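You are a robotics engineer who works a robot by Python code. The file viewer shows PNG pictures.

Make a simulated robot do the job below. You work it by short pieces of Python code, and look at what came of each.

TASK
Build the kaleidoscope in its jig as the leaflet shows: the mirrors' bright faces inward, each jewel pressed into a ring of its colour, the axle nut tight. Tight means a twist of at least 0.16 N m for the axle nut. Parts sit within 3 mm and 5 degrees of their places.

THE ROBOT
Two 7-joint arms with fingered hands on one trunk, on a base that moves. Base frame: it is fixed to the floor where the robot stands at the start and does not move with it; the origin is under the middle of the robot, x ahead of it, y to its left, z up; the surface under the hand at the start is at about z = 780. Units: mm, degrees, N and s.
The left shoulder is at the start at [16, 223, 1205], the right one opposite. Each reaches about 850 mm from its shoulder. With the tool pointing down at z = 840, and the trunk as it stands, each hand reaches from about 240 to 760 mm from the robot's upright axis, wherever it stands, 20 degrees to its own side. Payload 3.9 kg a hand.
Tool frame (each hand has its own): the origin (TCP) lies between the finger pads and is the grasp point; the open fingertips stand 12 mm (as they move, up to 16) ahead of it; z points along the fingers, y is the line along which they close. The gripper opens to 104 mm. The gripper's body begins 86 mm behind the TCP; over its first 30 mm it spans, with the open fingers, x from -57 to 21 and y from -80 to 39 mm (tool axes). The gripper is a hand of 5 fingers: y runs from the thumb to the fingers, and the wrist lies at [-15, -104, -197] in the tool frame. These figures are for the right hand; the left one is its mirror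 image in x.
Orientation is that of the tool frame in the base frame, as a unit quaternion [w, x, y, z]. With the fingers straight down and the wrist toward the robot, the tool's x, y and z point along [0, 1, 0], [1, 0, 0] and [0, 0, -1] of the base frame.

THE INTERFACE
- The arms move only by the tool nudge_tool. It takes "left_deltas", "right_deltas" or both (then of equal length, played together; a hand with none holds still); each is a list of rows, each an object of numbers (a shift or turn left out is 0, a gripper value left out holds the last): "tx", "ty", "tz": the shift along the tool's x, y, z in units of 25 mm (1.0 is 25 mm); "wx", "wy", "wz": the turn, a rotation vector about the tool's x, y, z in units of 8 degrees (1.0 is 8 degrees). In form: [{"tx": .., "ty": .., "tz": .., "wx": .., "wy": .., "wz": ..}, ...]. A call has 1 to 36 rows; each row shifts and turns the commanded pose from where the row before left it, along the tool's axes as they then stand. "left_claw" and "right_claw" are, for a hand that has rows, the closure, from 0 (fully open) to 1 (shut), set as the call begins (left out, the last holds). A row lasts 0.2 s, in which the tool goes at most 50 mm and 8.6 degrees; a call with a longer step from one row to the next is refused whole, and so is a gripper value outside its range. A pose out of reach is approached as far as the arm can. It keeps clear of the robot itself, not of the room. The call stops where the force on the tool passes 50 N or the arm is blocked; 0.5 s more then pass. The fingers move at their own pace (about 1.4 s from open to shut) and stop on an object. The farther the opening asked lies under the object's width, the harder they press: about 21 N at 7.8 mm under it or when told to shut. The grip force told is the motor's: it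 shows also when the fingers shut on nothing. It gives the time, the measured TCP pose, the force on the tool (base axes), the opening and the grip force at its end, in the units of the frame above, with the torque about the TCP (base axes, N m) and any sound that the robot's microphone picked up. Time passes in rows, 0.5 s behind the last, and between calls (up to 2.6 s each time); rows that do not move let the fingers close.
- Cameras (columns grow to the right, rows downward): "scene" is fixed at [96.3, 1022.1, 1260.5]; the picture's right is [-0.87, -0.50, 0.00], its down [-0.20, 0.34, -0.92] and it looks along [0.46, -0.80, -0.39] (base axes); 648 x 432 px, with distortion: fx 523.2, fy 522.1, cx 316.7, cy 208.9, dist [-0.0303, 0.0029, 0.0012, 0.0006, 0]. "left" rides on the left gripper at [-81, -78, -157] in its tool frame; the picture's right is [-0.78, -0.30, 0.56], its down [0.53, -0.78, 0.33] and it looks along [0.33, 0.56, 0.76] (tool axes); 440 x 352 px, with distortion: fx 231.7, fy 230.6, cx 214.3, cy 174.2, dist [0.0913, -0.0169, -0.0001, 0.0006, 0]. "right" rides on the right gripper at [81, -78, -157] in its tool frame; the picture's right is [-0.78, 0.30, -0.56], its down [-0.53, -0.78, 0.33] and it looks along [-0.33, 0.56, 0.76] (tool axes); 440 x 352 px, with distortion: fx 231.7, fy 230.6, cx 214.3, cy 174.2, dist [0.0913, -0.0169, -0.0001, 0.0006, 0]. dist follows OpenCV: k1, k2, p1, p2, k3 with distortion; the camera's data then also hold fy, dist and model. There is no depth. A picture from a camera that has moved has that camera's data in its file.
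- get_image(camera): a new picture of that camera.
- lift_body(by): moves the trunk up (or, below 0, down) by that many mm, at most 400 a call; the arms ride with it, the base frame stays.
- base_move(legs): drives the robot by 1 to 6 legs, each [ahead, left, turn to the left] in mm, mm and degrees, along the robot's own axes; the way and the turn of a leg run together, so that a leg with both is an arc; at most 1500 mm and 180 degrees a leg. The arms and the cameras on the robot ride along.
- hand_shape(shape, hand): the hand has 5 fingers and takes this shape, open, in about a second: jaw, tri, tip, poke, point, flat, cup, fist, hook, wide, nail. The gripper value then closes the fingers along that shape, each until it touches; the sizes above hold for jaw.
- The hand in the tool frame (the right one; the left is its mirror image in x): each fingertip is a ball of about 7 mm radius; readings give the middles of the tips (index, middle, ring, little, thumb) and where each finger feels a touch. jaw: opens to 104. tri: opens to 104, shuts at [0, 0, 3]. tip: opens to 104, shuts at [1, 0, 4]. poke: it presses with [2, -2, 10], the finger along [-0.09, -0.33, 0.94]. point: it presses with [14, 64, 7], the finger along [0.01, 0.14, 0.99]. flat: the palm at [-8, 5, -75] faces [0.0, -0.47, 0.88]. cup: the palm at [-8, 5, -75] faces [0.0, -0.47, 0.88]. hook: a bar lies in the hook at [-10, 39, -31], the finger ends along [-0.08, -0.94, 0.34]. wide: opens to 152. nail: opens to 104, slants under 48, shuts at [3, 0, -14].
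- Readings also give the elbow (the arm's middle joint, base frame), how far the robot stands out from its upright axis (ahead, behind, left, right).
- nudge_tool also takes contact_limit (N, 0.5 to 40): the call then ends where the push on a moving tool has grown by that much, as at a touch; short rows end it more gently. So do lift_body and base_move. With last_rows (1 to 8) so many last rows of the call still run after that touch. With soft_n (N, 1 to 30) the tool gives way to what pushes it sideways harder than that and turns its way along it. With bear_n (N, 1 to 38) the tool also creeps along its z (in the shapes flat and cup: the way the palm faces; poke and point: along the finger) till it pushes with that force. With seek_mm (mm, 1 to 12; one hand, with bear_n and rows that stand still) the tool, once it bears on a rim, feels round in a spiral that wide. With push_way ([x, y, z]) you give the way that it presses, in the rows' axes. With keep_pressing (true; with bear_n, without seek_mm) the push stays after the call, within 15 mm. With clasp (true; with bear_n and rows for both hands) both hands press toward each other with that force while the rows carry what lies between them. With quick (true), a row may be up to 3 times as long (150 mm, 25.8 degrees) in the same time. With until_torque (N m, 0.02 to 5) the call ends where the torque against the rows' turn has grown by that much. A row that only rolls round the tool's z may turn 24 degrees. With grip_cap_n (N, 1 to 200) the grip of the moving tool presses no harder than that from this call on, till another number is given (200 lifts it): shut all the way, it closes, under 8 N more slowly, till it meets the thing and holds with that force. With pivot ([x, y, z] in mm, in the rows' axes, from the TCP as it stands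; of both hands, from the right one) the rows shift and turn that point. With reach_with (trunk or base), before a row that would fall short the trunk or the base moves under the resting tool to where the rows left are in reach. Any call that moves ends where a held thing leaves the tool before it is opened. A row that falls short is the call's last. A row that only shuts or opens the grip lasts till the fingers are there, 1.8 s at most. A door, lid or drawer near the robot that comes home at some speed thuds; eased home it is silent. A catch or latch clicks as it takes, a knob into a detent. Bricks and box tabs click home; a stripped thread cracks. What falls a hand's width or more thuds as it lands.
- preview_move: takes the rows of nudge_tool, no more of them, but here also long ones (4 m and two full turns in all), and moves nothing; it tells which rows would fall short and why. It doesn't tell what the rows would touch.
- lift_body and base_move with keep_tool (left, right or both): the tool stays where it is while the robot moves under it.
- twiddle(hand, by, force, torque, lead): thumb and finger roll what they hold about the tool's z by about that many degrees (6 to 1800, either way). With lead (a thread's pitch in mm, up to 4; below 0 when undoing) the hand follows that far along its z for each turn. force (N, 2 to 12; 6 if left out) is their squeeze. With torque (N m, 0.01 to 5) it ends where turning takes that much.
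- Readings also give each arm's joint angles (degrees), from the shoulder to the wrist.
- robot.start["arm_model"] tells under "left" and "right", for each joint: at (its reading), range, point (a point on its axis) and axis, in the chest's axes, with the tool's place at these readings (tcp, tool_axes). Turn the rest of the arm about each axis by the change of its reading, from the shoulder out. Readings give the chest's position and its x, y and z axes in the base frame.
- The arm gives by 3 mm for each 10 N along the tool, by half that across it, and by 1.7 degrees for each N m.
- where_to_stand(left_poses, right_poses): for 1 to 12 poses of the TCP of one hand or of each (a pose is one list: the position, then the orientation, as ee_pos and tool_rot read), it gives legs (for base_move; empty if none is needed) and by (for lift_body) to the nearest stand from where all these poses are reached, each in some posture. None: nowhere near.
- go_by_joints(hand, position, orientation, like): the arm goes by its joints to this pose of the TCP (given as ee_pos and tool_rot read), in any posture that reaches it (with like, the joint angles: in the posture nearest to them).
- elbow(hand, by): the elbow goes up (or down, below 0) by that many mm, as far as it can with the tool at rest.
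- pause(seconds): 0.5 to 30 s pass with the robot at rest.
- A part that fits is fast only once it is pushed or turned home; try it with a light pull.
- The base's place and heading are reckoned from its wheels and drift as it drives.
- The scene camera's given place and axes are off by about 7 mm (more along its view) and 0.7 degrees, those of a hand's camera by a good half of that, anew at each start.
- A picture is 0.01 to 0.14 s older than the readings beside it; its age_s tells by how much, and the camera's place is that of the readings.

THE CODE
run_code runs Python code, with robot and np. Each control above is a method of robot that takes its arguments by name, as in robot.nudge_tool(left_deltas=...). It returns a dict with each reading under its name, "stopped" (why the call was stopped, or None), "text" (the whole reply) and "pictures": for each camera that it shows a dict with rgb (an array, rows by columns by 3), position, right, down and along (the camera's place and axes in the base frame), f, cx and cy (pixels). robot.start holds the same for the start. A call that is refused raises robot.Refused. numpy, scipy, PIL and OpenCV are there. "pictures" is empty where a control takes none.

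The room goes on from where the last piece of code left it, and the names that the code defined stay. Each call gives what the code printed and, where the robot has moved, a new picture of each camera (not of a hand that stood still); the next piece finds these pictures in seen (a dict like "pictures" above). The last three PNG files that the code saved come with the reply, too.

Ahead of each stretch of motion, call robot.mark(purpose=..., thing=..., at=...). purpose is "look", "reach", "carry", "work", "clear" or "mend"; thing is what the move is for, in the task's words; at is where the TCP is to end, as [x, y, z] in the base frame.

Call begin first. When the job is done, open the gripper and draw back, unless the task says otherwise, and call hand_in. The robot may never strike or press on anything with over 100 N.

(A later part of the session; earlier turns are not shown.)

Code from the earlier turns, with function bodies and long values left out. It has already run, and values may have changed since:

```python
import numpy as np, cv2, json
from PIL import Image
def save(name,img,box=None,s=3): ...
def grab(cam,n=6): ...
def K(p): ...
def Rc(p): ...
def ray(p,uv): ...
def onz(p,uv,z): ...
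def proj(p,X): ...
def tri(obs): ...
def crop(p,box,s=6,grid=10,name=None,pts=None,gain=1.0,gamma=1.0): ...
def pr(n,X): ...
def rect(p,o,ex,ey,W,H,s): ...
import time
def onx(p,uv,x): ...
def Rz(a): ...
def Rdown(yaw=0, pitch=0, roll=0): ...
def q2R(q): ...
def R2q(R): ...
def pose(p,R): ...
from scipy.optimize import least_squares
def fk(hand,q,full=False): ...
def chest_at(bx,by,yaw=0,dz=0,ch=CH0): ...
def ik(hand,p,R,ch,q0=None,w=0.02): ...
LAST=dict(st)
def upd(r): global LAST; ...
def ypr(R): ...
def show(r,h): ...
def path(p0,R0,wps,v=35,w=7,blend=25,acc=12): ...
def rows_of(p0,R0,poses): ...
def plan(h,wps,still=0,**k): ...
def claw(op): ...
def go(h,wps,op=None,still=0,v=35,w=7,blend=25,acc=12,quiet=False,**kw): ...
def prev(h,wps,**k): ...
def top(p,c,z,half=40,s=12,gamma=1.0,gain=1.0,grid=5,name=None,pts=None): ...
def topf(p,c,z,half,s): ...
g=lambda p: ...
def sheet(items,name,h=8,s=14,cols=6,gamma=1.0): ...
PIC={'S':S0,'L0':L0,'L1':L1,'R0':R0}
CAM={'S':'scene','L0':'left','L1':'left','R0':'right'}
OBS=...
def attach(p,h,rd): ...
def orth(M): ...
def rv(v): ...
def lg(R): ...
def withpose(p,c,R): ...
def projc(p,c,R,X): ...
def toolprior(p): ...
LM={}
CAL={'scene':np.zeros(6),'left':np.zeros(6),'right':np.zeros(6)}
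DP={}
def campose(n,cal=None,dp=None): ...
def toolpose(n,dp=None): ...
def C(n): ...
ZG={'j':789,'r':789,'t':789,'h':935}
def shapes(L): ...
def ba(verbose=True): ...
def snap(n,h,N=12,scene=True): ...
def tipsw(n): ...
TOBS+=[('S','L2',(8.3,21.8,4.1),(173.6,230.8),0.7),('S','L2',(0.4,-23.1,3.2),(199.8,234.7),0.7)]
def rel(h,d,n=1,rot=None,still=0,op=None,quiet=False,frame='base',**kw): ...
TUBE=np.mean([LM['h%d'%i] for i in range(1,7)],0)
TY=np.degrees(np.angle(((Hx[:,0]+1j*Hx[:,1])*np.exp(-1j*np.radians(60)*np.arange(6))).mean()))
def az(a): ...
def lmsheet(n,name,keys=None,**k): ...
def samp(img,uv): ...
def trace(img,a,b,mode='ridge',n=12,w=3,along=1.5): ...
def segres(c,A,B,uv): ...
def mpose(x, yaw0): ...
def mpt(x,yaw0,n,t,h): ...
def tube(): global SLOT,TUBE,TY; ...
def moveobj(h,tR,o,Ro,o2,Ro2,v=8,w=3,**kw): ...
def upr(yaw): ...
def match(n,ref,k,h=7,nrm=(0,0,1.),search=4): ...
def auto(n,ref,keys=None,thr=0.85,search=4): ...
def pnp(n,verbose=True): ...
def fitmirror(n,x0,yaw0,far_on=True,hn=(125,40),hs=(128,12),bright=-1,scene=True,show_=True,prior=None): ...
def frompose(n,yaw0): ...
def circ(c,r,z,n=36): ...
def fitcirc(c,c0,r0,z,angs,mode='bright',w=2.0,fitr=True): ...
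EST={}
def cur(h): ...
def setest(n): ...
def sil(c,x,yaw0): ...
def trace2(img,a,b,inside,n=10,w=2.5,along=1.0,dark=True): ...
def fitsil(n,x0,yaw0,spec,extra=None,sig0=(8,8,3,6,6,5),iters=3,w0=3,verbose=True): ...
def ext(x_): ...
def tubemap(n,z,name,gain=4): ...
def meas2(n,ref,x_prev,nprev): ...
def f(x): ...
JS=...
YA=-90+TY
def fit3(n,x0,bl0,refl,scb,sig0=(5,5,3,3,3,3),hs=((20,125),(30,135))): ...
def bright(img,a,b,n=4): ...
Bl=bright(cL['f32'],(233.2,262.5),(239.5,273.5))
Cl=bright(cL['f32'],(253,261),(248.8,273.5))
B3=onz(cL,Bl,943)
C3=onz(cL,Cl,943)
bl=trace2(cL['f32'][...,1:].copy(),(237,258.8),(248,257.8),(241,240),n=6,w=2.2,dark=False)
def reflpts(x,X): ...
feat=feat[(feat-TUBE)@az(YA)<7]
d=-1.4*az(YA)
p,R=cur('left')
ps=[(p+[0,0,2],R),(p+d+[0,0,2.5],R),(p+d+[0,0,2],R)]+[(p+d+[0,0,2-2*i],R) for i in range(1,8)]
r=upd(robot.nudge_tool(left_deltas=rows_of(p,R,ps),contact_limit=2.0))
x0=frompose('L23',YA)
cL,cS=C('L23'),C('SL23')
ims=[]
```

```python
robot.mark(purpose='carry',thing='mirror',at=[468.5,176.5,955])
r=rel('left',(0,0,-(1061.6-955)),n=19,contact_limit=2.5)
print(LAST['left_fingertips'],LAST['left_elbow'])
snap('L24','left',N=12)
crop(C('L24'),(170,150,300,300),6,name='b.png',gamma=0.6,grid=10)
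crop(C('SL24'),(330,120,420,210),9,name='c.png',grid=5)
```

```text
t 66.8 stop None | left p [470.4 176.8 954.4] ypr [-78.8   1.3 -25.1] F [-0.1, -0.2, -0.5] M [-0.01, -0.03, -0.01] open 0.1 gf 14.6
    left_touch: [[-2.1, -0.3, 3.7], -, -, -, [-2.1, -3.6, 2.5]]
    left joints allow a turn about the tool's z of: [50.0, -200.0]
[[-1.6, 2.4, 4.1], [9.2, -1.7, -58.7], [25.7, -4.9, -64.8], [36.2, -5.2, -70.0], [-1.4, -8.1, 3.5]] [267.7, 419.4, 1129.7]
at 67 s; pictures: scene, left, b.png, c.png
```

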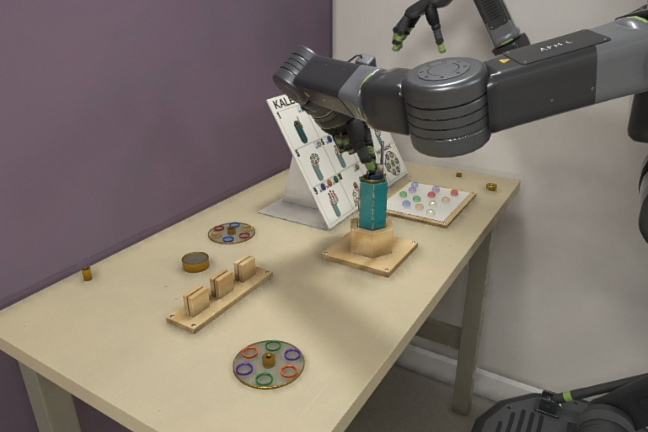

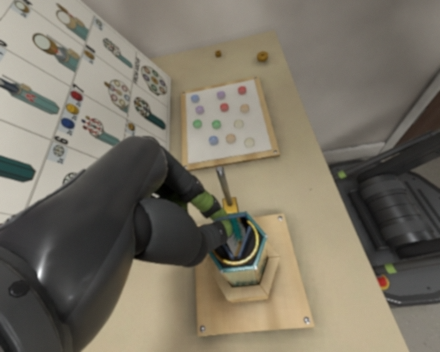

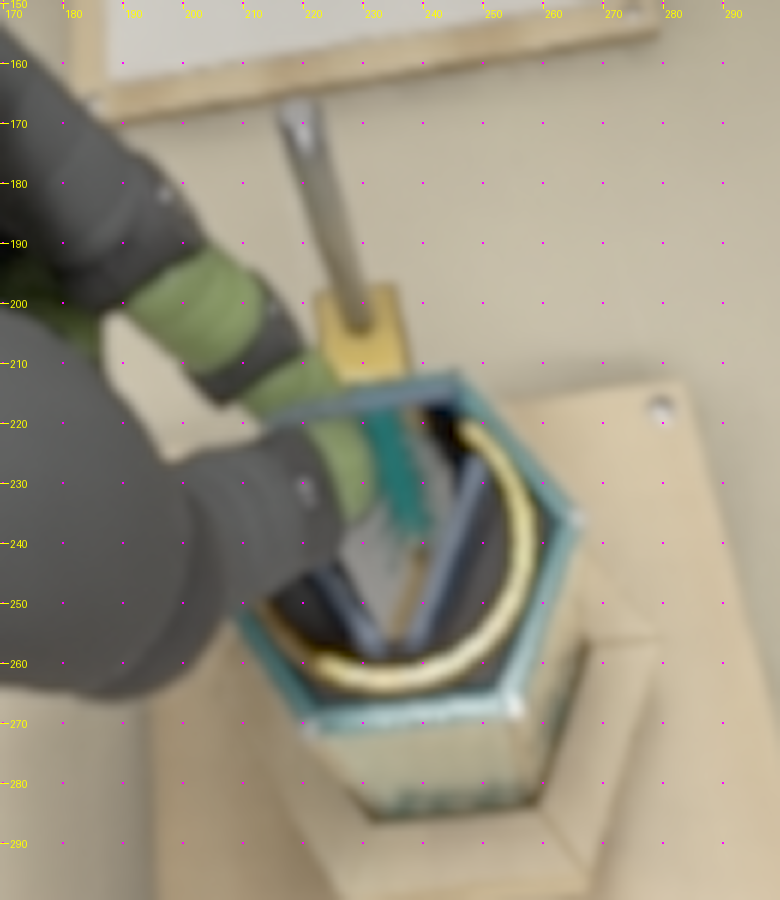

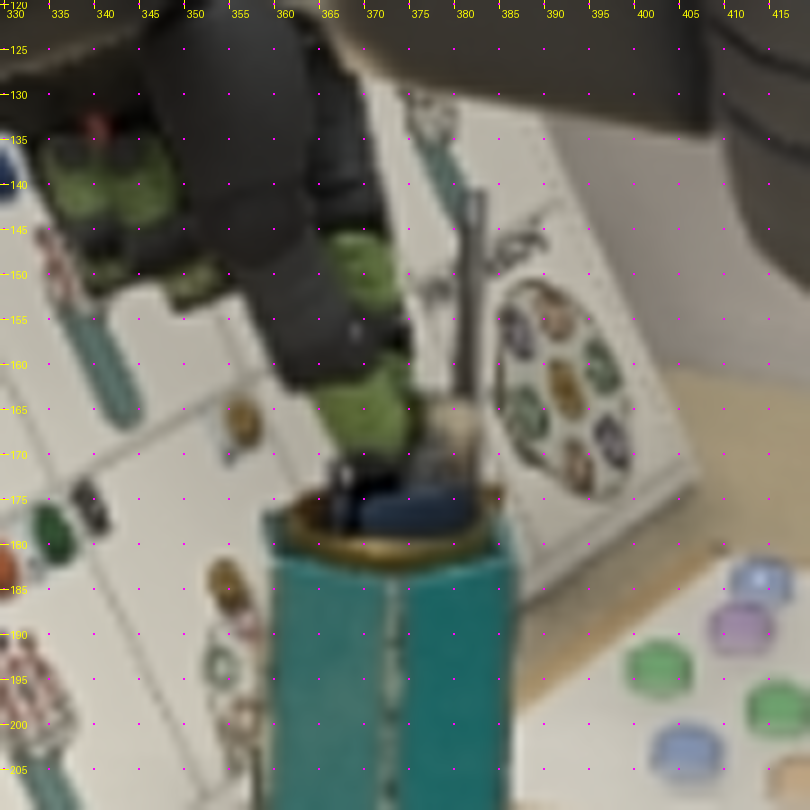

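```python
robot.mark(purpose='clear',thing='mirror',at=[480,190,1010])
r=rel('left',(0,0,0),n=1,op=9)
snap('L25','left',N=25)
auto('L25','L23',thr=.8);pnp('L25')
crop(C('L25'),(195,155,280,285),8,name='b.png',gamma=0.6,grid=10)
crop(C('SL25'),(350,135,400,195),12,name='c.png',grid=5)
# cap size
for n in ('L2','L18'):
    print(n,fitcirc(C(n),LM['cap'],22,798.7,range(0,360,15) if n=='L2' else range(-130,10,10),mode='edge',w=3)[:3])
top(C('L2'),LM['cap'],798.7,35,10,name='a.png')
print(LM['cap'],LM['spL'],LM['hub1'])
```

```text
t 68.5 stop None | left p [470.7 176.5 954.3] ypr [-78.8   1.3 -25.1] F [-0.8, -0.6, -0.1] M [0.01, -0.01, 0.01] open 9.9 gf 0.0
    left joints allow a turn about the tool's z of: [50.0, -200.0]
L25 {'j4': 0.98, 'h1': 0.7, 'h2': 0.85, 'h3': 0.88, 'h4': 0.85, 'B1': 0.98, 'P1': 0.94, 'G1': 0.98, 'P2': 0.98, 'R1': 0.99, 'R2': 0.99, 'G2': 0.98, 'O1': 0.98, 'Y1': 0.97, 'B2': 0.98, 'O2': 0.99, 'Y2': 0.96, 'spS': 0.99, 'nut': 0.95, 'j1': 0.94, 'j3': 0.88, 't1': 0.98, 't3': 0.97, 'BR': 0.95, 'TR': 0.0}
L25 dp [-0.07 -1.59  0.61  0.01 -0.01  0.12] rms 0.41 {'j4': [0.2, 0.7], 'h4': [-0.9, 0.3], 'P1': [-0.2, -0.8], 'P2': [-0.2, -0.8], 'j1': [0.1, 0.6], 't3': [0.6, 0.1], 'BR': [0.2, 1.6]}
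L2 (array([722.52, 395.85]), np.float64(23.503006530815068), np.float64(0.8681543522788604))
L18 (array([719.08, 398.11]), np.float64(26.690859151434964), np.float64(0.7220203572156741))
[720.03 395.29 798.36] [860.6  526.03 802.76] [749.71 253.51 794.46]
at 69 s; pictures: scene, left, b.png, c.png, a.png
```

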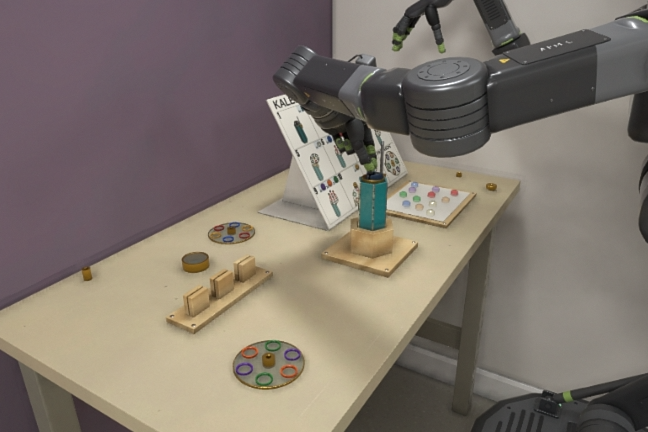

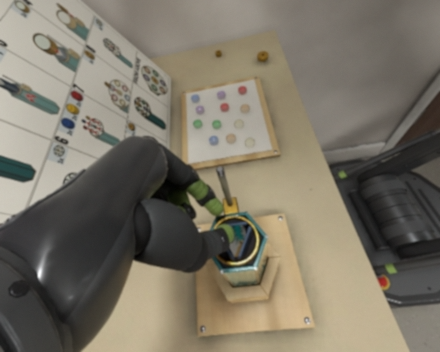

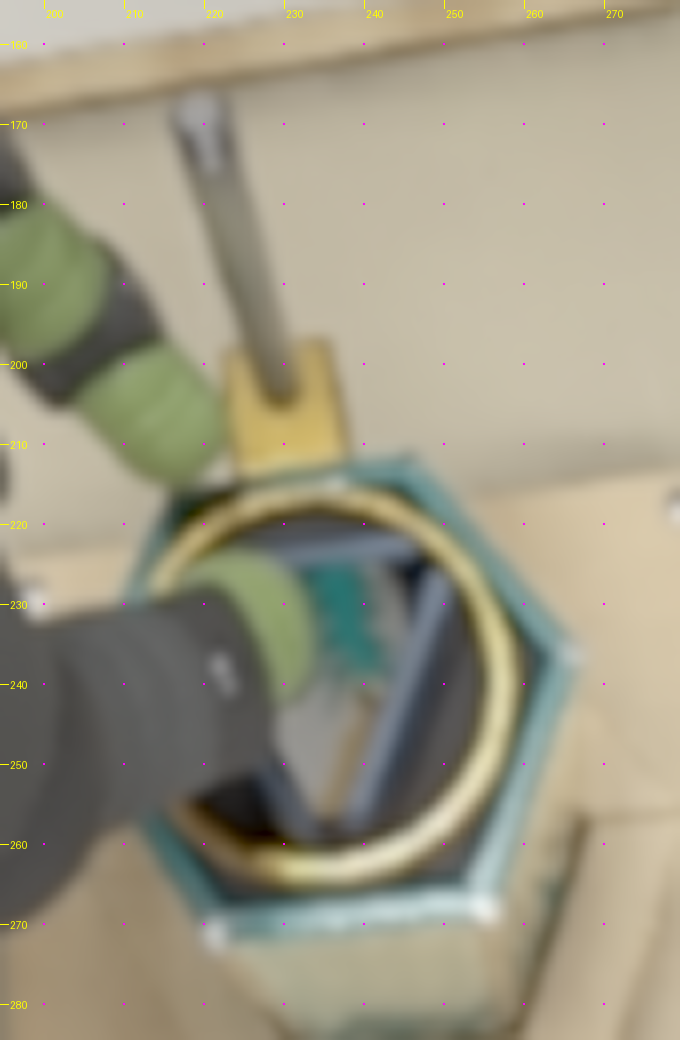

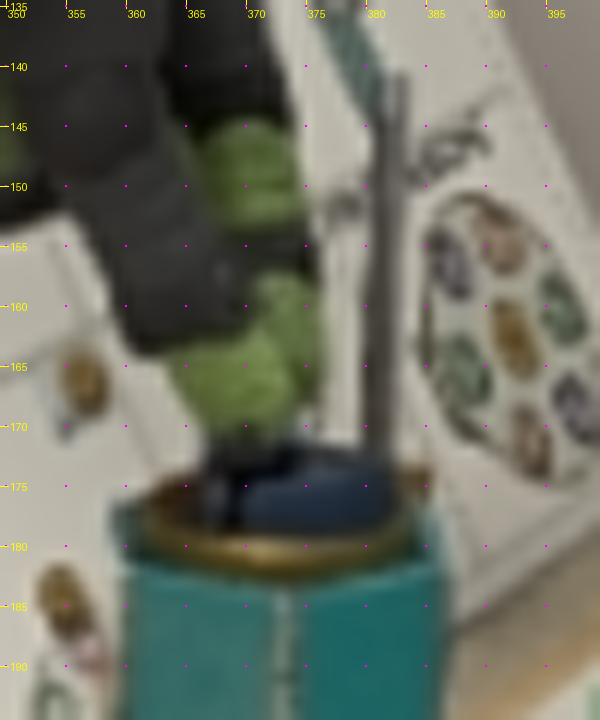

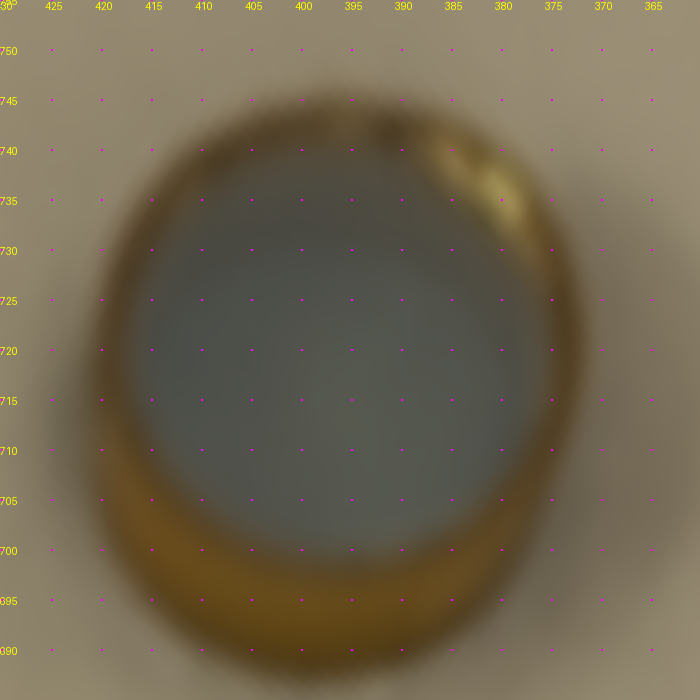

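```python
print('axle foot',tri([(C('L25'),(229.7,204.2)),(C('L8'),(270.5,243.2))]))
OBS['L25']['axle']=(219.3,168.3)
TL_={'cap':((720,395,793),Rdown(0)),'capP':((459,190,990),Rdown(-10)),'sp':((861,526,800),Rdown(0)),'spP':((457,156,1020),Rdown(-10)),'w1':((750,253,795),Rdown(-10)),'w2':((442,557,795),Rdown(30))}
TR_={'B1':((503,-171,800),Rdown(0)),'Y2':((410,-20,800),Rdown(15)),'R2':((399,-163,800),Rdown(0)),'nut':((334,-269,795),Rdown(-20)),'spS':((433,-325,795),Rdown(-20)),'ax':((457,156,1020),Rdown(30)),'ax2':((425,156,1000),Rdown(30))}
def stand(b,dz=0):
    ch=chest_at(*b,dz=dz)
    s=' '.join('%s:%.0f/%.0f'%(k,*ik('left',p,R,ch)[1:]) for k,(p,R) in TL_.items())+' | '+' '.join('%s:%.0f/%.0f'%(k,*ik('right',p,R,ch)[1:]) for k,(p,R) in TR_.items())
    T=lambda p,R:pose(Rz(-b[2])@(np.array(p)-[b[0],b[1],dz]),Rz(-b[2])@R)
    a=robot.where_to_stand(left_poses=[T(*v) for v in TL_.values()])['text'].replace('\n',' ');c=robot.where_to_stand(right_poses=[T(*v) for v in TR_.values()])['text'].replace('\n',' ')
    print(b,s,'\n     L',a,' R',c)
for b in [(70,120,0),(130,230,-15),(120,200,-20),(110,260,-25),(140,160,-15),(100,200,-30)]: stand(b)
print(LAST['stands out'])
```

```text
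axle foot (array([457.25, 155.68, 931.53]), [array([ 0.3, -0. ]), array([ 0.1, -0.4])])
(70, 120, 0) cap:0/49 capP:0/13 sp:79/5 spP:0/16 w1:0/35 w2:0/30 | B1:0/31 Y2:0/15 R2:0/14 nut:0/12 spS:0/31 ax:0/22 ax2:0/18 
     L legs: [[150.0, 150.0, 0.0]] by: 0.0  R legs: [] by: 0.0
(130, 230, -15) cap:0/52 capP:0/7 sp:0/42 spP:0/12 w1:0/50 w2:0/6 | B1:0/40 Y2:0/16 R2:0/23 nut:0/27 spS:0/47 ax:0/13 ax2:0/6 
     L legs: [[0.0, -75.0, 0.0], [0.0, 0.0, -15.0]] by: -300.0  R legs: [] by: 0.0
(120, 200, -20) cap:0/49 capP:7/2 sp:0/42 spP:0/5 w1:0/52 w2:0/8 | B1:0/43 Y2:0/20 R2:0/25 nut:0/26 spS:0/47 ax:0/20 ax2:0/14 
     L legs: [[0.0, 0.0, -15.0]] by: -300.0  R legs: [] by: 0.0
(110, 260, -25) cap:0/48 capP:0/7 sp:0/51 spP:0/13 w1:0/50 w2:0/4 | B1:0/41 Y2:0/28 R2:0/37 nut:0/39 spS:0/51 ax:0/23 ax2:0/16 
     L legs: [[75.0, -75.0, 0.0]] by: -300.0  R legs: [] by: 0.0
(140, 160, -15) cap:0/49 capP:25/2 sp:0/38 spP:8/2 w1:0/53 w2:0/11 | B1:0/32 Y2:0/13 R2:0/15 nut:0/16 spS:0/35 ax:0/16 ax2:0/11 
     L legs: [[0.0, 0.0, -15.0]] by: -300.0  R legs: [] by: 0.0
(100, 200, -30) cap:0/46 capP:24/2 sp:0/47 spP:6/2 w1:0/57 w2:0/9 | B1:0/39 Y2:0/30 R2:0/35 nut:0/34 spS:0/43 ax:0/31 ax2:0/24 
     L legs: [] by: -300.0  R legs: [] by: 0.0
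[621.0, 351.0, 493.0, 406.0]
at 69 s; pictures: scene
```

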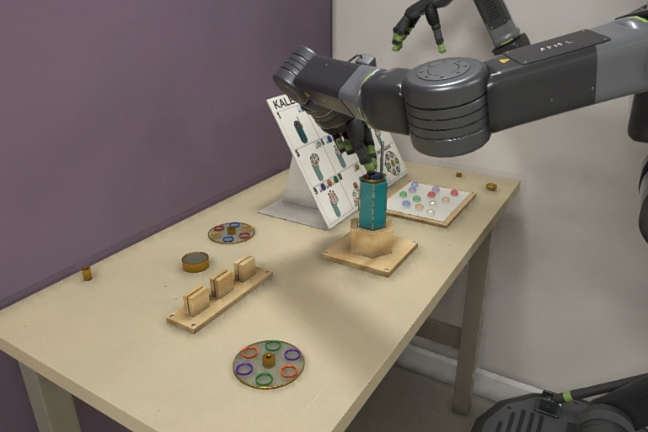

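```python
S=C('S')
for uvS,uvL in [((165,285.7),(265.7,162.2)),((224,330.4),(297,292.5))]:
    print('speck',tri([(S,uvS),(C('L2'),uvL)]))
print('speck',tri([(S,(280.3,262.7)),(C('L1'),(256.5,225.3))]))
PIC['Sx']=grab('scene',30);CAM['Sx']='scene'
ims=[np.array(crop(C('Sx'),b,12,grid=5)) for b in [(175,240,215,280),(68,255,108,295),(248,343,288,383)]]
ims2=[np.array(crop(C('Sx'),b,12,grid=5)) for b in [(211,212,251,252),(440,155,480,195),(470,166,510,206)]]
Image.fromarray(np.concatenate([np.concatenate(ims,1),np.concatenate(ims2,1)],0)).save('a.png')
top(C('L2'),LM['hub1'],784,55,8,name='b.png',grid=10)
top(C('L18'),LM['hub1'],784,55,8,name='c.png',grid=10)
```

```text
speck (array([718.98, 476.38, 780.75]), [array([0.1, 0. ]), array([-0.1, -0. ])])
speck (array([547.86, 526.33, 779.84]), [array([-0.2, -0. ]), array([0.2, 0.2])])
speck (array([588.77, 308.99, 779.7 ]), [array([0.2, 0.1]), array([-0.2, -0.2])])
at 69 s; pictures: a.png, b.png, c.png
```

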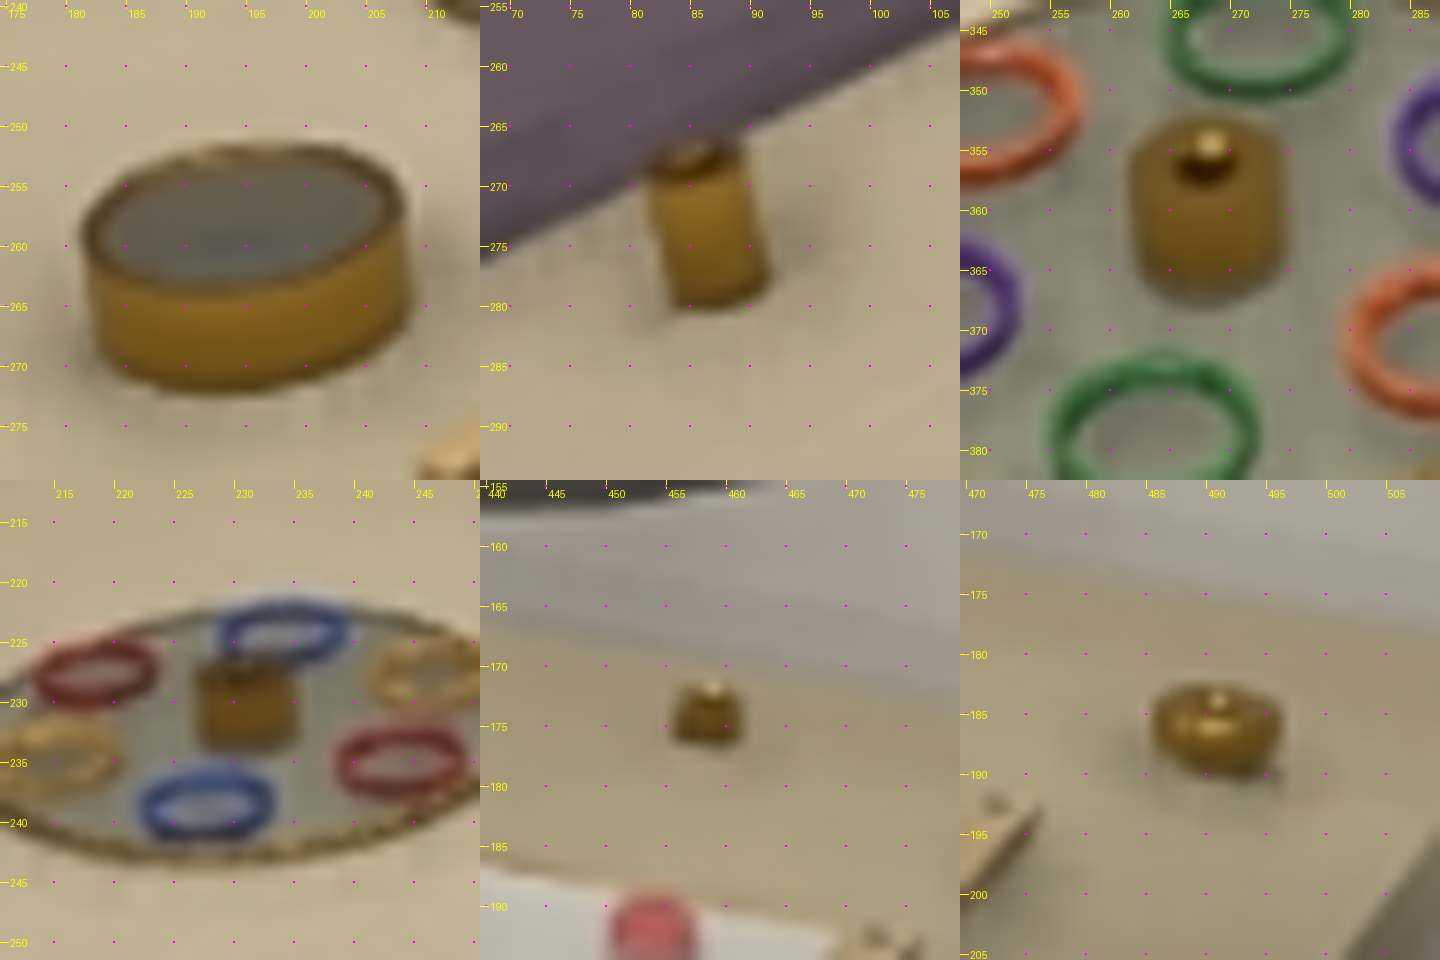

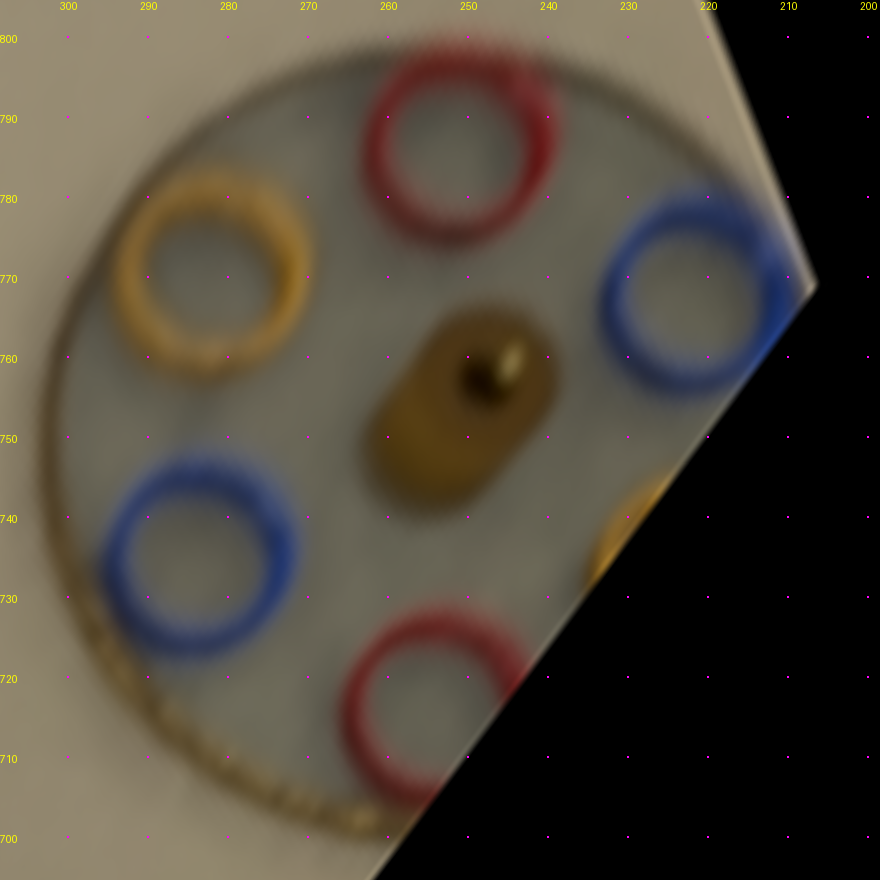

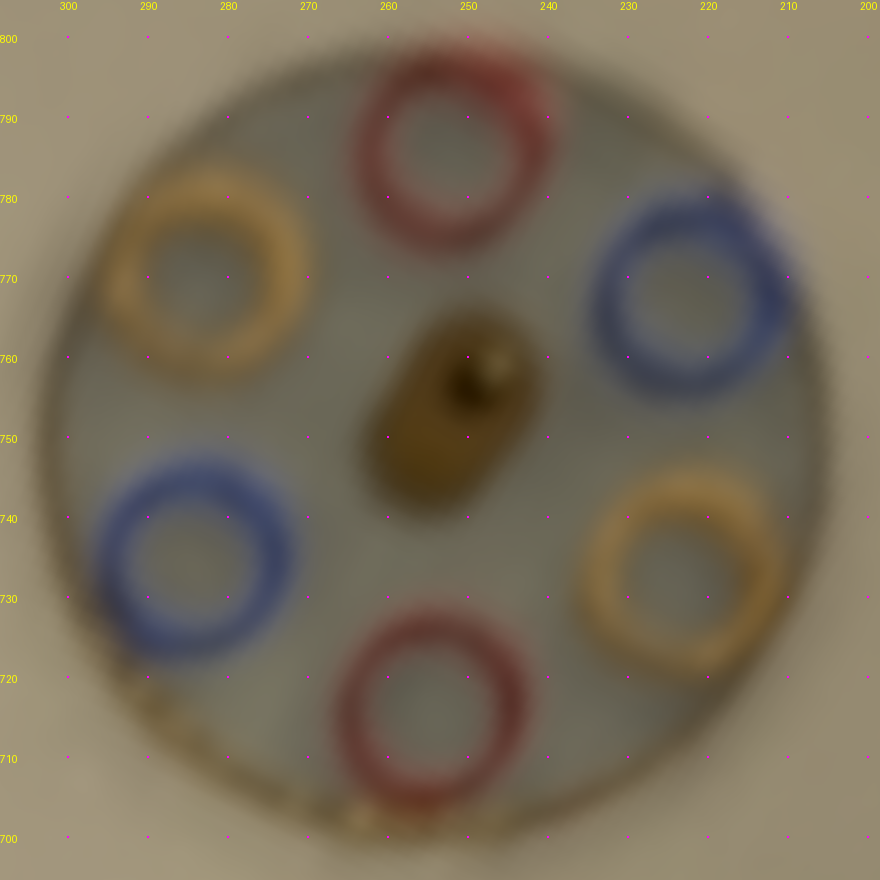

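```python
setest('L25');p,R=cur('left')
robot.mark(purpose='reach',thing='lens cap',at=[720,395,1000])
r=go('left',[(p+[14,10,50],R),((505,270,1025),Rdown(-25,0,-10)),((520,357,1000),Rdown(24))],blend=30)
r=upd(robot.hand_shape(shape='tri',hand='left'))
th=np.radians(-24);d=np.array([100-1.5,280-.8]);V=np.array([[np.sin(th)/th,-(1-np.cos(th))/th],[(1-np.cos(th))/th,np.sin(th)/th]]);al=np.linalg.solve(V,d);print(al)
r=upd(robot.base_move(legs=[[float(al[0]),float(al[1]),-24.0]]));print(r['text'])
snap('L26','left',N=15)
```

```text
est [469.4 175.9 954.2] [-78.6   1.3 -25. ]
t 72.8 stop None | left p [520.6 356.7 998.4] ypr [23.4  0.3 -0.6] F [0.3, 0.8, 0.6] M [-0.01, 0.01, -0.03] open 9.8 gf 0.1
    left joints allow a turn about the tool's z of: [160.0, -140.0]
[ 38.58 295.74]
t: 76.5
left_ee_pos: [723.0, 390.2, 997.3]
left_tool_rot: [0.001, 0.713, 0.701, -0.003]
left_wrist_force: [0.1, -0.5, -0.4]
left_moment: [0.03, 0.0, 0.01]
left_opening: 96.8
left_gripper_force: 0.1
left_shape: tri
left_fingertips: [[-9.4, 57.8, 3.5], [8.8, 59.1, 3.1], [24.2, -7.5, -54.0], [37.0, -9.3, -61.6], [-0.2, -60.0, 1.0]]
left_joint angles: [81.4, 64.2, -79.3, 104.7, 53.0, -76.7, 66.9]
left_elbow: [467.7, 672.0, 1181.4]
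right_ee_pos: [489.9, -181.9, 1117.7]
right_tool_rot: [0.0, 0.841, 0.541, -0.002]
right_wrist_force: [-0.5, -0.1, -0.3]
right_moment: [-0.05, 0.01, 0.01]
right_opening: 103.6
right_gripper_force: 0.2
right_shape: jaw
right_fingertips: [[6.0, 58.3, 4.1], [-10.8, 58.6, 3.7], [-27.7, 58.7, 0.1], [-43.1, 57.5, -18.7], [0.2, -58.8, 2.1]]
right_joint angles: [59.3, 21.3, -10.9, 98.8, 26.2, -114.9, 14.7]
right_elbow: [218.9, -143.0, 1061.4]
trunk travel left (down, up): [-321.0, 70.0]
robot x, y, heading: [99.5, 278.6, -24.5]
stands out: [622.0, 354.0, 582.0, 404.0]
chest position: [79.9, 291.6, 1206.8]
chest axes: [[0.9095, -0.4151, -0.0209], [0.4152, 0.9097, -0.0014], [0.0196, -0.0074, 0.9998]]
at 80 s; pictures: scene, right, left
```

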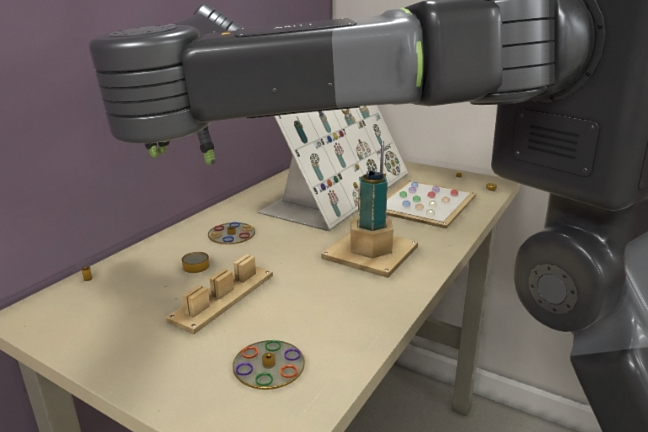

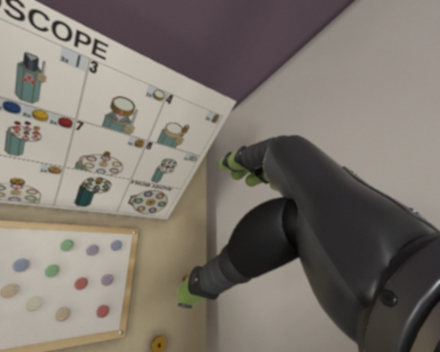

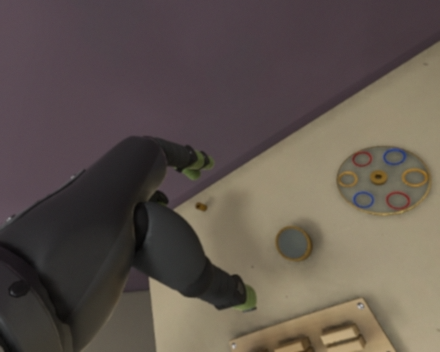

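```python
snap('R2','right',N=20,scene=False)
ODO={0:np.zeros(3),1:np.zeros(3)};EPOCH=1;OC=np.array([99.5,278.6,0])
def odo(t,R,e,o=None):
    o=ODO[e] if o is None else o
    return OC+Rz(o[2])@(t-OC)+[o[0],o[1],0],Rz(o[2])@R
def toolpose(n,dp=None):
    dp=DP if dp is None else dp;p=PIC[n]
    if 'prior' not in p: p['prior']=toolprior(p)
    t,R=p['prior']
    if p.get('epoch',0): t,R=odo(t,R,p['epoch'],dp.get('odo%d'%p['epoch']))
    d=dp.get(n,np.zeros(6));return t+d[:3],rv(d[3:])@R
def snap(n,h,N=12,scene=True):
    p=grab(h,N);attach(p,h,LAST);PIC[n]=p;CAM[n]=h;p['rd']=dict(LAST);p['epoch']=EPOCH
    if scene:
        s=grab('scene',N);PIC['S'+n]=s;CAM['S'+n]='scene'
    return p
def cur(h):
    if h in EST and EST[h][0]==LAST['t']: return EST[h][1].copy(),EST[h][2].copy()
    return odo(np.array(LAST[h+'_ee_pos'],float),q2R(LAST[h+'_tool_rot']),EPOCH)
PIC['L26']['epoch']=1;PIC['R2']['epoch']=1
auto('L26','L9',keys=['hub1','spL','r4'],thr=.75,search=7);auto('L26','L2',keys=['r1'],thr=.6,search=7)
auto('R2','L25',keys=list(JS)[:12],thr=.75,search=6)
lmsheet('L26','a.png',keys=['hub1','spL','r4','r1','cap'],h=10,s=11)
lmsheet('R2','b.png',keys=list(JS)+['t1','t2','TR','BR'],h=10,s=11)
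```

```text
L26 {'hub1': 0.9, 'spL': 0.89, 'r4': 0.8}
L26 {'r1': 0.0}
R2 {'B1': 0.85, 'P1': 0.56, 'G1': 0.85, 'P2': 0.81, 'R1': 0.82, 'R2': 0.8, 'G2': 0.81, 'O1': 0.6, 'Y1': 0.59, 'B2': 0.57, 'O2': 0.0, 'Y2': 0.0}
at 84 s; pictures: a.png, b.png
```

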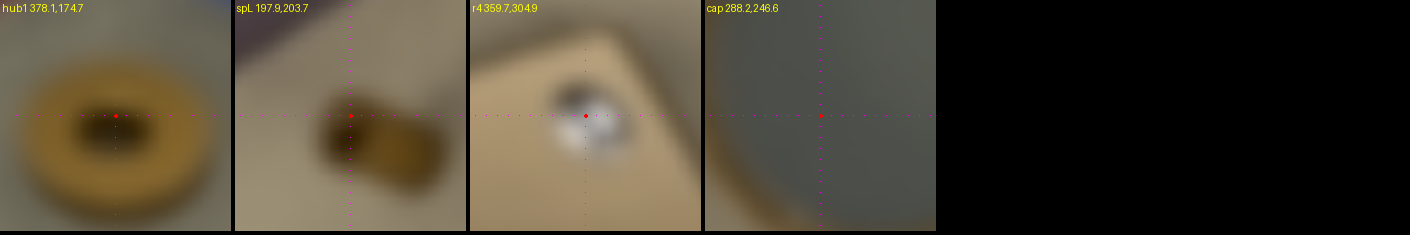

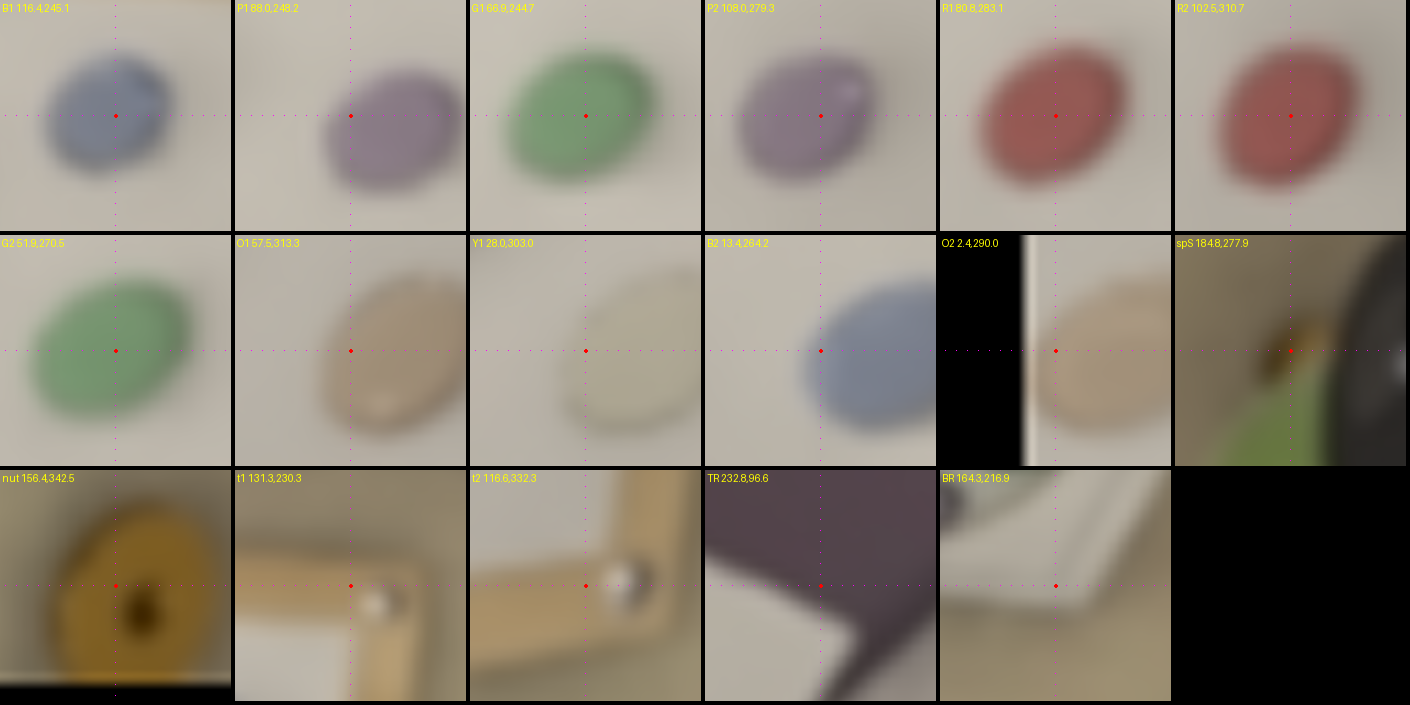

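```python
OBS['L26']={'hub1':(377.9,176.0),'spL':(197.6,205.4),'r4':(360.1,305.2)}
OBS['R2']={'B1':(115.8,244.9),'P1':(92,249.5),'G1':(66.4,244.7),'P2':(106.7,279.4),'R1':(80.6,283),'R2':(102.4,310.8),'G2':(51.5,270.4),'O1':(62,313.6),'B2':(20.3,264.6),'t1':(134,231.7),'t2':(120.2,332.1),'TR':(236.4,100.5),'BR':(167.3,219)}
OBS['L25']={k:v for k,v in OBS['L25'].items() if k not in('BR','h4')}
for n in ('L22','L23','L21'): OBS.pop(n,None)
from scipy.sparse import lil_matrix
def ba(verbose=True):
    for n in OBS:
        for k,uv in OBS[n].items():
            if k not in LM:
                ob=[(C(m),OBS[m][k]) for m in OBS if k in OBS[m]]
                LM[k]=tri(ob)[0] if len(ob)>1 else onz(C(n),uv,ZG.get(k[0],790))
    ks=list(LM);ns=[n for n in OBS if CAM[n]!='scene'];L0_={k:LM[k].copy() for k in ks};es=[e for e in ODO if e]
    x0=np.r_[CAL['scene'],CAL['left'],CAL['right'],np.concatenate([DP.get(n,np.zeros(6)) for n in ns]),np.concatenate([LM[k] for k in ks]),np.concatenate([ODO[e] for e in es])]
    def un(x):
        cal={'scene':x[:6],'left':x[6:12],'right':x[12:18]};dp={n:x[18+6*i:24+6*i] for i,n in enumerate(ns)};o=18+6*len(ns);o2=o+3*len(ks)
        for i,e in enumerate(es): dp['odo%d'%e]=x[o2+3*i:o2+3*i+3]
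        return cal,dp,{k:x[o+3*i:o+3*i+3] for i,k in enumerate(ks)}
    def f(x,rep=False):
        cal,dp,L=un(x);r=[cal['scene']/[5,5,5,.5,.5,.5],cal['left']/[2.5,2.5,2.5,.3,.3,.3],cal['right']/[2.5,2.5,2.5,.3,.3,.3]]
        r+=[dp[n]/np.array(PIC[n].get('sig',[.7,.7,.7,.1,.1,.1])) for n in ns]+[dp['odo%d'%e]/[10,10,1.5] for e in es]
        cp={n:campose(n,cal,dp) for n in OBS}
        for n in OBS:
            if not OBS[n]: continue
            e=projc(PIC[n],*cp[n],np.array([L[k] for k in OBS[n]]))-np.array(list(OBS[n].values()));r.append(e.ravel()/0.3)
            if rep and np.abs(e).max()>0.7: print(n,'rms %.2f'%np.sqrt((e**2).mean()),{k:tuple(np.round(v,1).tolist()) for k,v in zip(OBS[n],e) if np.abs(v).max()>0.7})
        for n,m,X,uv,s in TOBS:
            t,R=toolpose(m,dp);e=projc(PIC[n],*cp[n],t+R@np.array(X))-uv;r.append(e/s)
            if rep and np.abs(e).max()>0.9: print('tool obs',n,m,np.round(e,1))
        r.append(shapes(L));r+=[(L[k]-L0_[k])/200 for k in ks]
        return np.concatenate(r)
    s=least_squares(f,x0,loss='soft_l1',f_scale=2,max_nfev=12)
    cal,dp,L=un(s.x);CAL.update(cal);LM.update(L)
    if verbose: f(s.x,True)
    for e in es: ODO[e]=dp.pop('odo%d'%e)
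    DP.update(dp)
    if verbose:
        print({k:np.round(CAL[k],2).tolist() for k in CAL},ODO)
        for n in ns[-3:]: print(n,np.round(DP[n],2))
OBS['L26']['r1']=(233,345.5)
t0=time.time();ba();print(time.time()-t0);tube();print(TUBE,LM['axle'],LM['cap'],LM['spL'],LM['hub1'])
def cyl(c,r,z0,z1,n=24): return np.r_[circ(c,r,z0,n),circ(c,r,z1,n)]
crop(C('L26'),(265,215,325,275),12,name='a.png',pts=proj(C('L26'),cyl((721,395.7),24.2,780,797.5)))
crop(C('Sx'),(175,240,215,280),18,name='b.png',pts=proj(C('Sx'),cyl((721,395.7),24.2,780,797.5)))
```

```text
S rms 0.24 {'BR': (-0.2, -1.0)}
L2 rms 0.32 {'r1': (-0.6, -1.3)}
tool obs S L2 [ 0.3 -1. ]
{'scene': [-0.02, -1.17, -1.14, 0.32, -0.53, -0.17], 'left': [-2.69, -0.34, -3.83, 0.24, 0.24, 0.14], 'right': [3.05, -1.89, -5.17, 0.05, 0.2, 0.06]} {0: array([0., 0., 0.]), 1: array([-1.55,  2.81,  0.47])}
L25 [-0.17 -0.96  0.42 -0.06 -0.06  0.09]
L26 [-0.05 -0.15 -0.1  -0.03 -0.01 -0.01]
R2 [ 0.03  0.21  0.45  0.02 -0.01  0.02]
2.9722683429718018
[458.97 190.61 931.5 ] [457.26 155.58 995.64] [720.19 395.38 798.39] [860.46 526.17 803.  ] [749.82 253.6  794.46]
at 84 s; pictures: a.png, b.png
```

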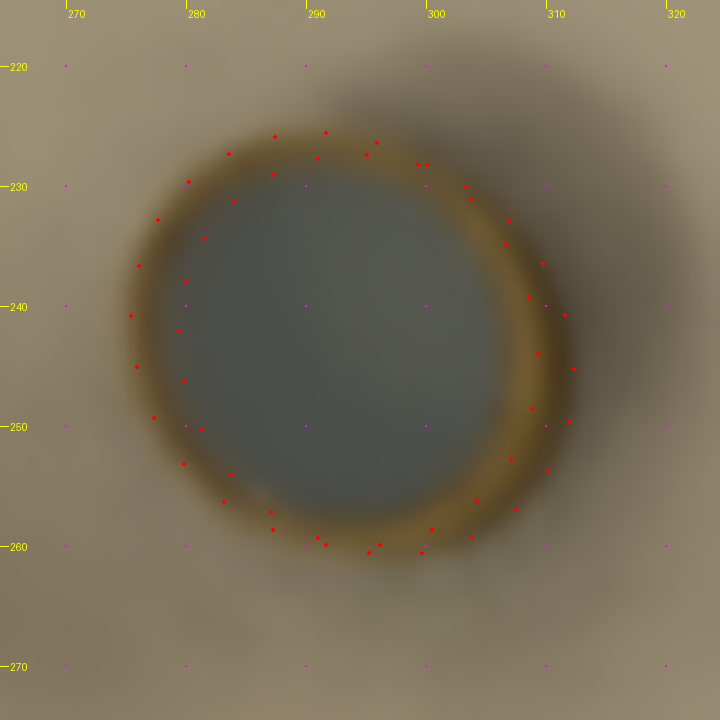

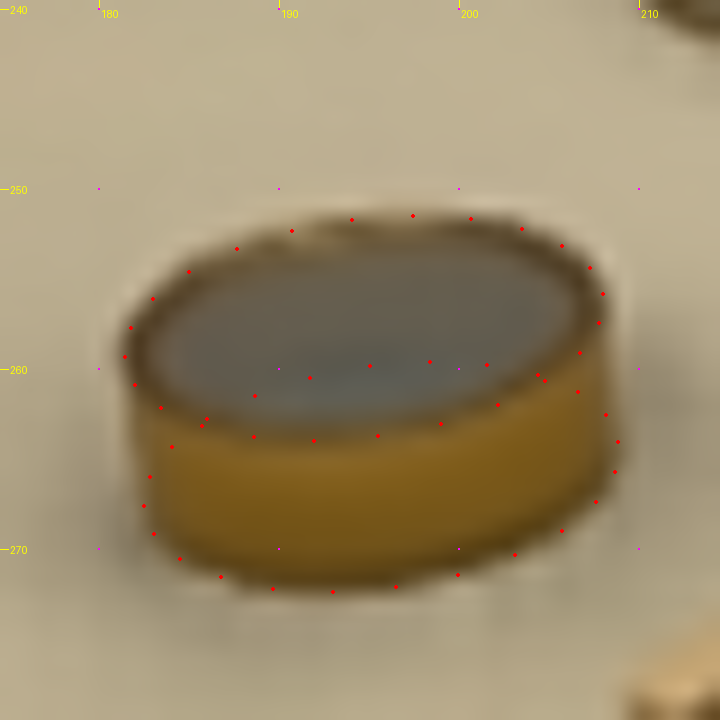

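```python
setest('L26')
CAP=np.array([721,395.7,780]);Rk=Rdown(10)
tp=CAP+[0,0,14.5]
prev('left',[(tp+[0,0,50],Rk),(tp,Rk),(tp+[0,0,60],Rk),((540,280,1010),Rk),((459,190,985),Rk),((459,190,946),Rk)],v=49,acc=30)
robot.mark(purpose='reach',thing='lens cap',at=tp.tolist())
r=go('left',[(tp+[0,0,60],Rk),(tp+[0,0,2],Rk)],op=66,still=1)
snap('L27','left',N=15)
auto('L27','L9',keys=['hub1','spL'],thr=.8);pnp('L27');t,R=toolpose('L27');print(t,ypr(R),LAST['left_fingertips'])
crop(C('L27'),(170,150,290,290),7,name='a.png',pts=proj(C('L27'),np.r_[cyl(CAP,24.5,780,797.5),tipsw('L27')]))
crop(C('SL27'),(160,210,240,290),10,name='b.png',pts=proj(C('SL27'),tipsw('L27')))
```

```text
est [720.2 398.  997.8] [-0.4  0.2 -0.4]
every row is in reach
left fingertips at the last pose, as now bent (base frame): [[519.0, 184.0, 944.0], [517.0, 202.0, 943.0], [449.0, 207.0, 1002.0], [445.0, 219.0, 1009.0], [401.0, 174.0, 946.0]]
t 88.0 stop None | left p [721.44 394.04 797.3 ] ypr [ 9.7 -0.2  0.1] F [0.9, 0.1, -0.6] M [0.03, 0.02, -0.01] open 64.0 gf 0.1
    left joints allow a turn about the tool's z of: [50.0, -110.0]
L27 {'hub1': 0.94, 'spL': 0.51}
L27 dp [ 0.25  2.03 -0.19  0.01  0.    0.02] rms 0.19 {}
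[721.43 396.2  796.22] [ 9.8 -0.1  0.1] [[-9.1, 39.9, 4.0], [8.9, 40.5, 4.2], [24.2, -7.5, -54.0], [36.6, -7.8, -62.0], [-0.2, -41.6, 3.2]]
at 88 s; pictures: scene, left, a.png, b.png
```

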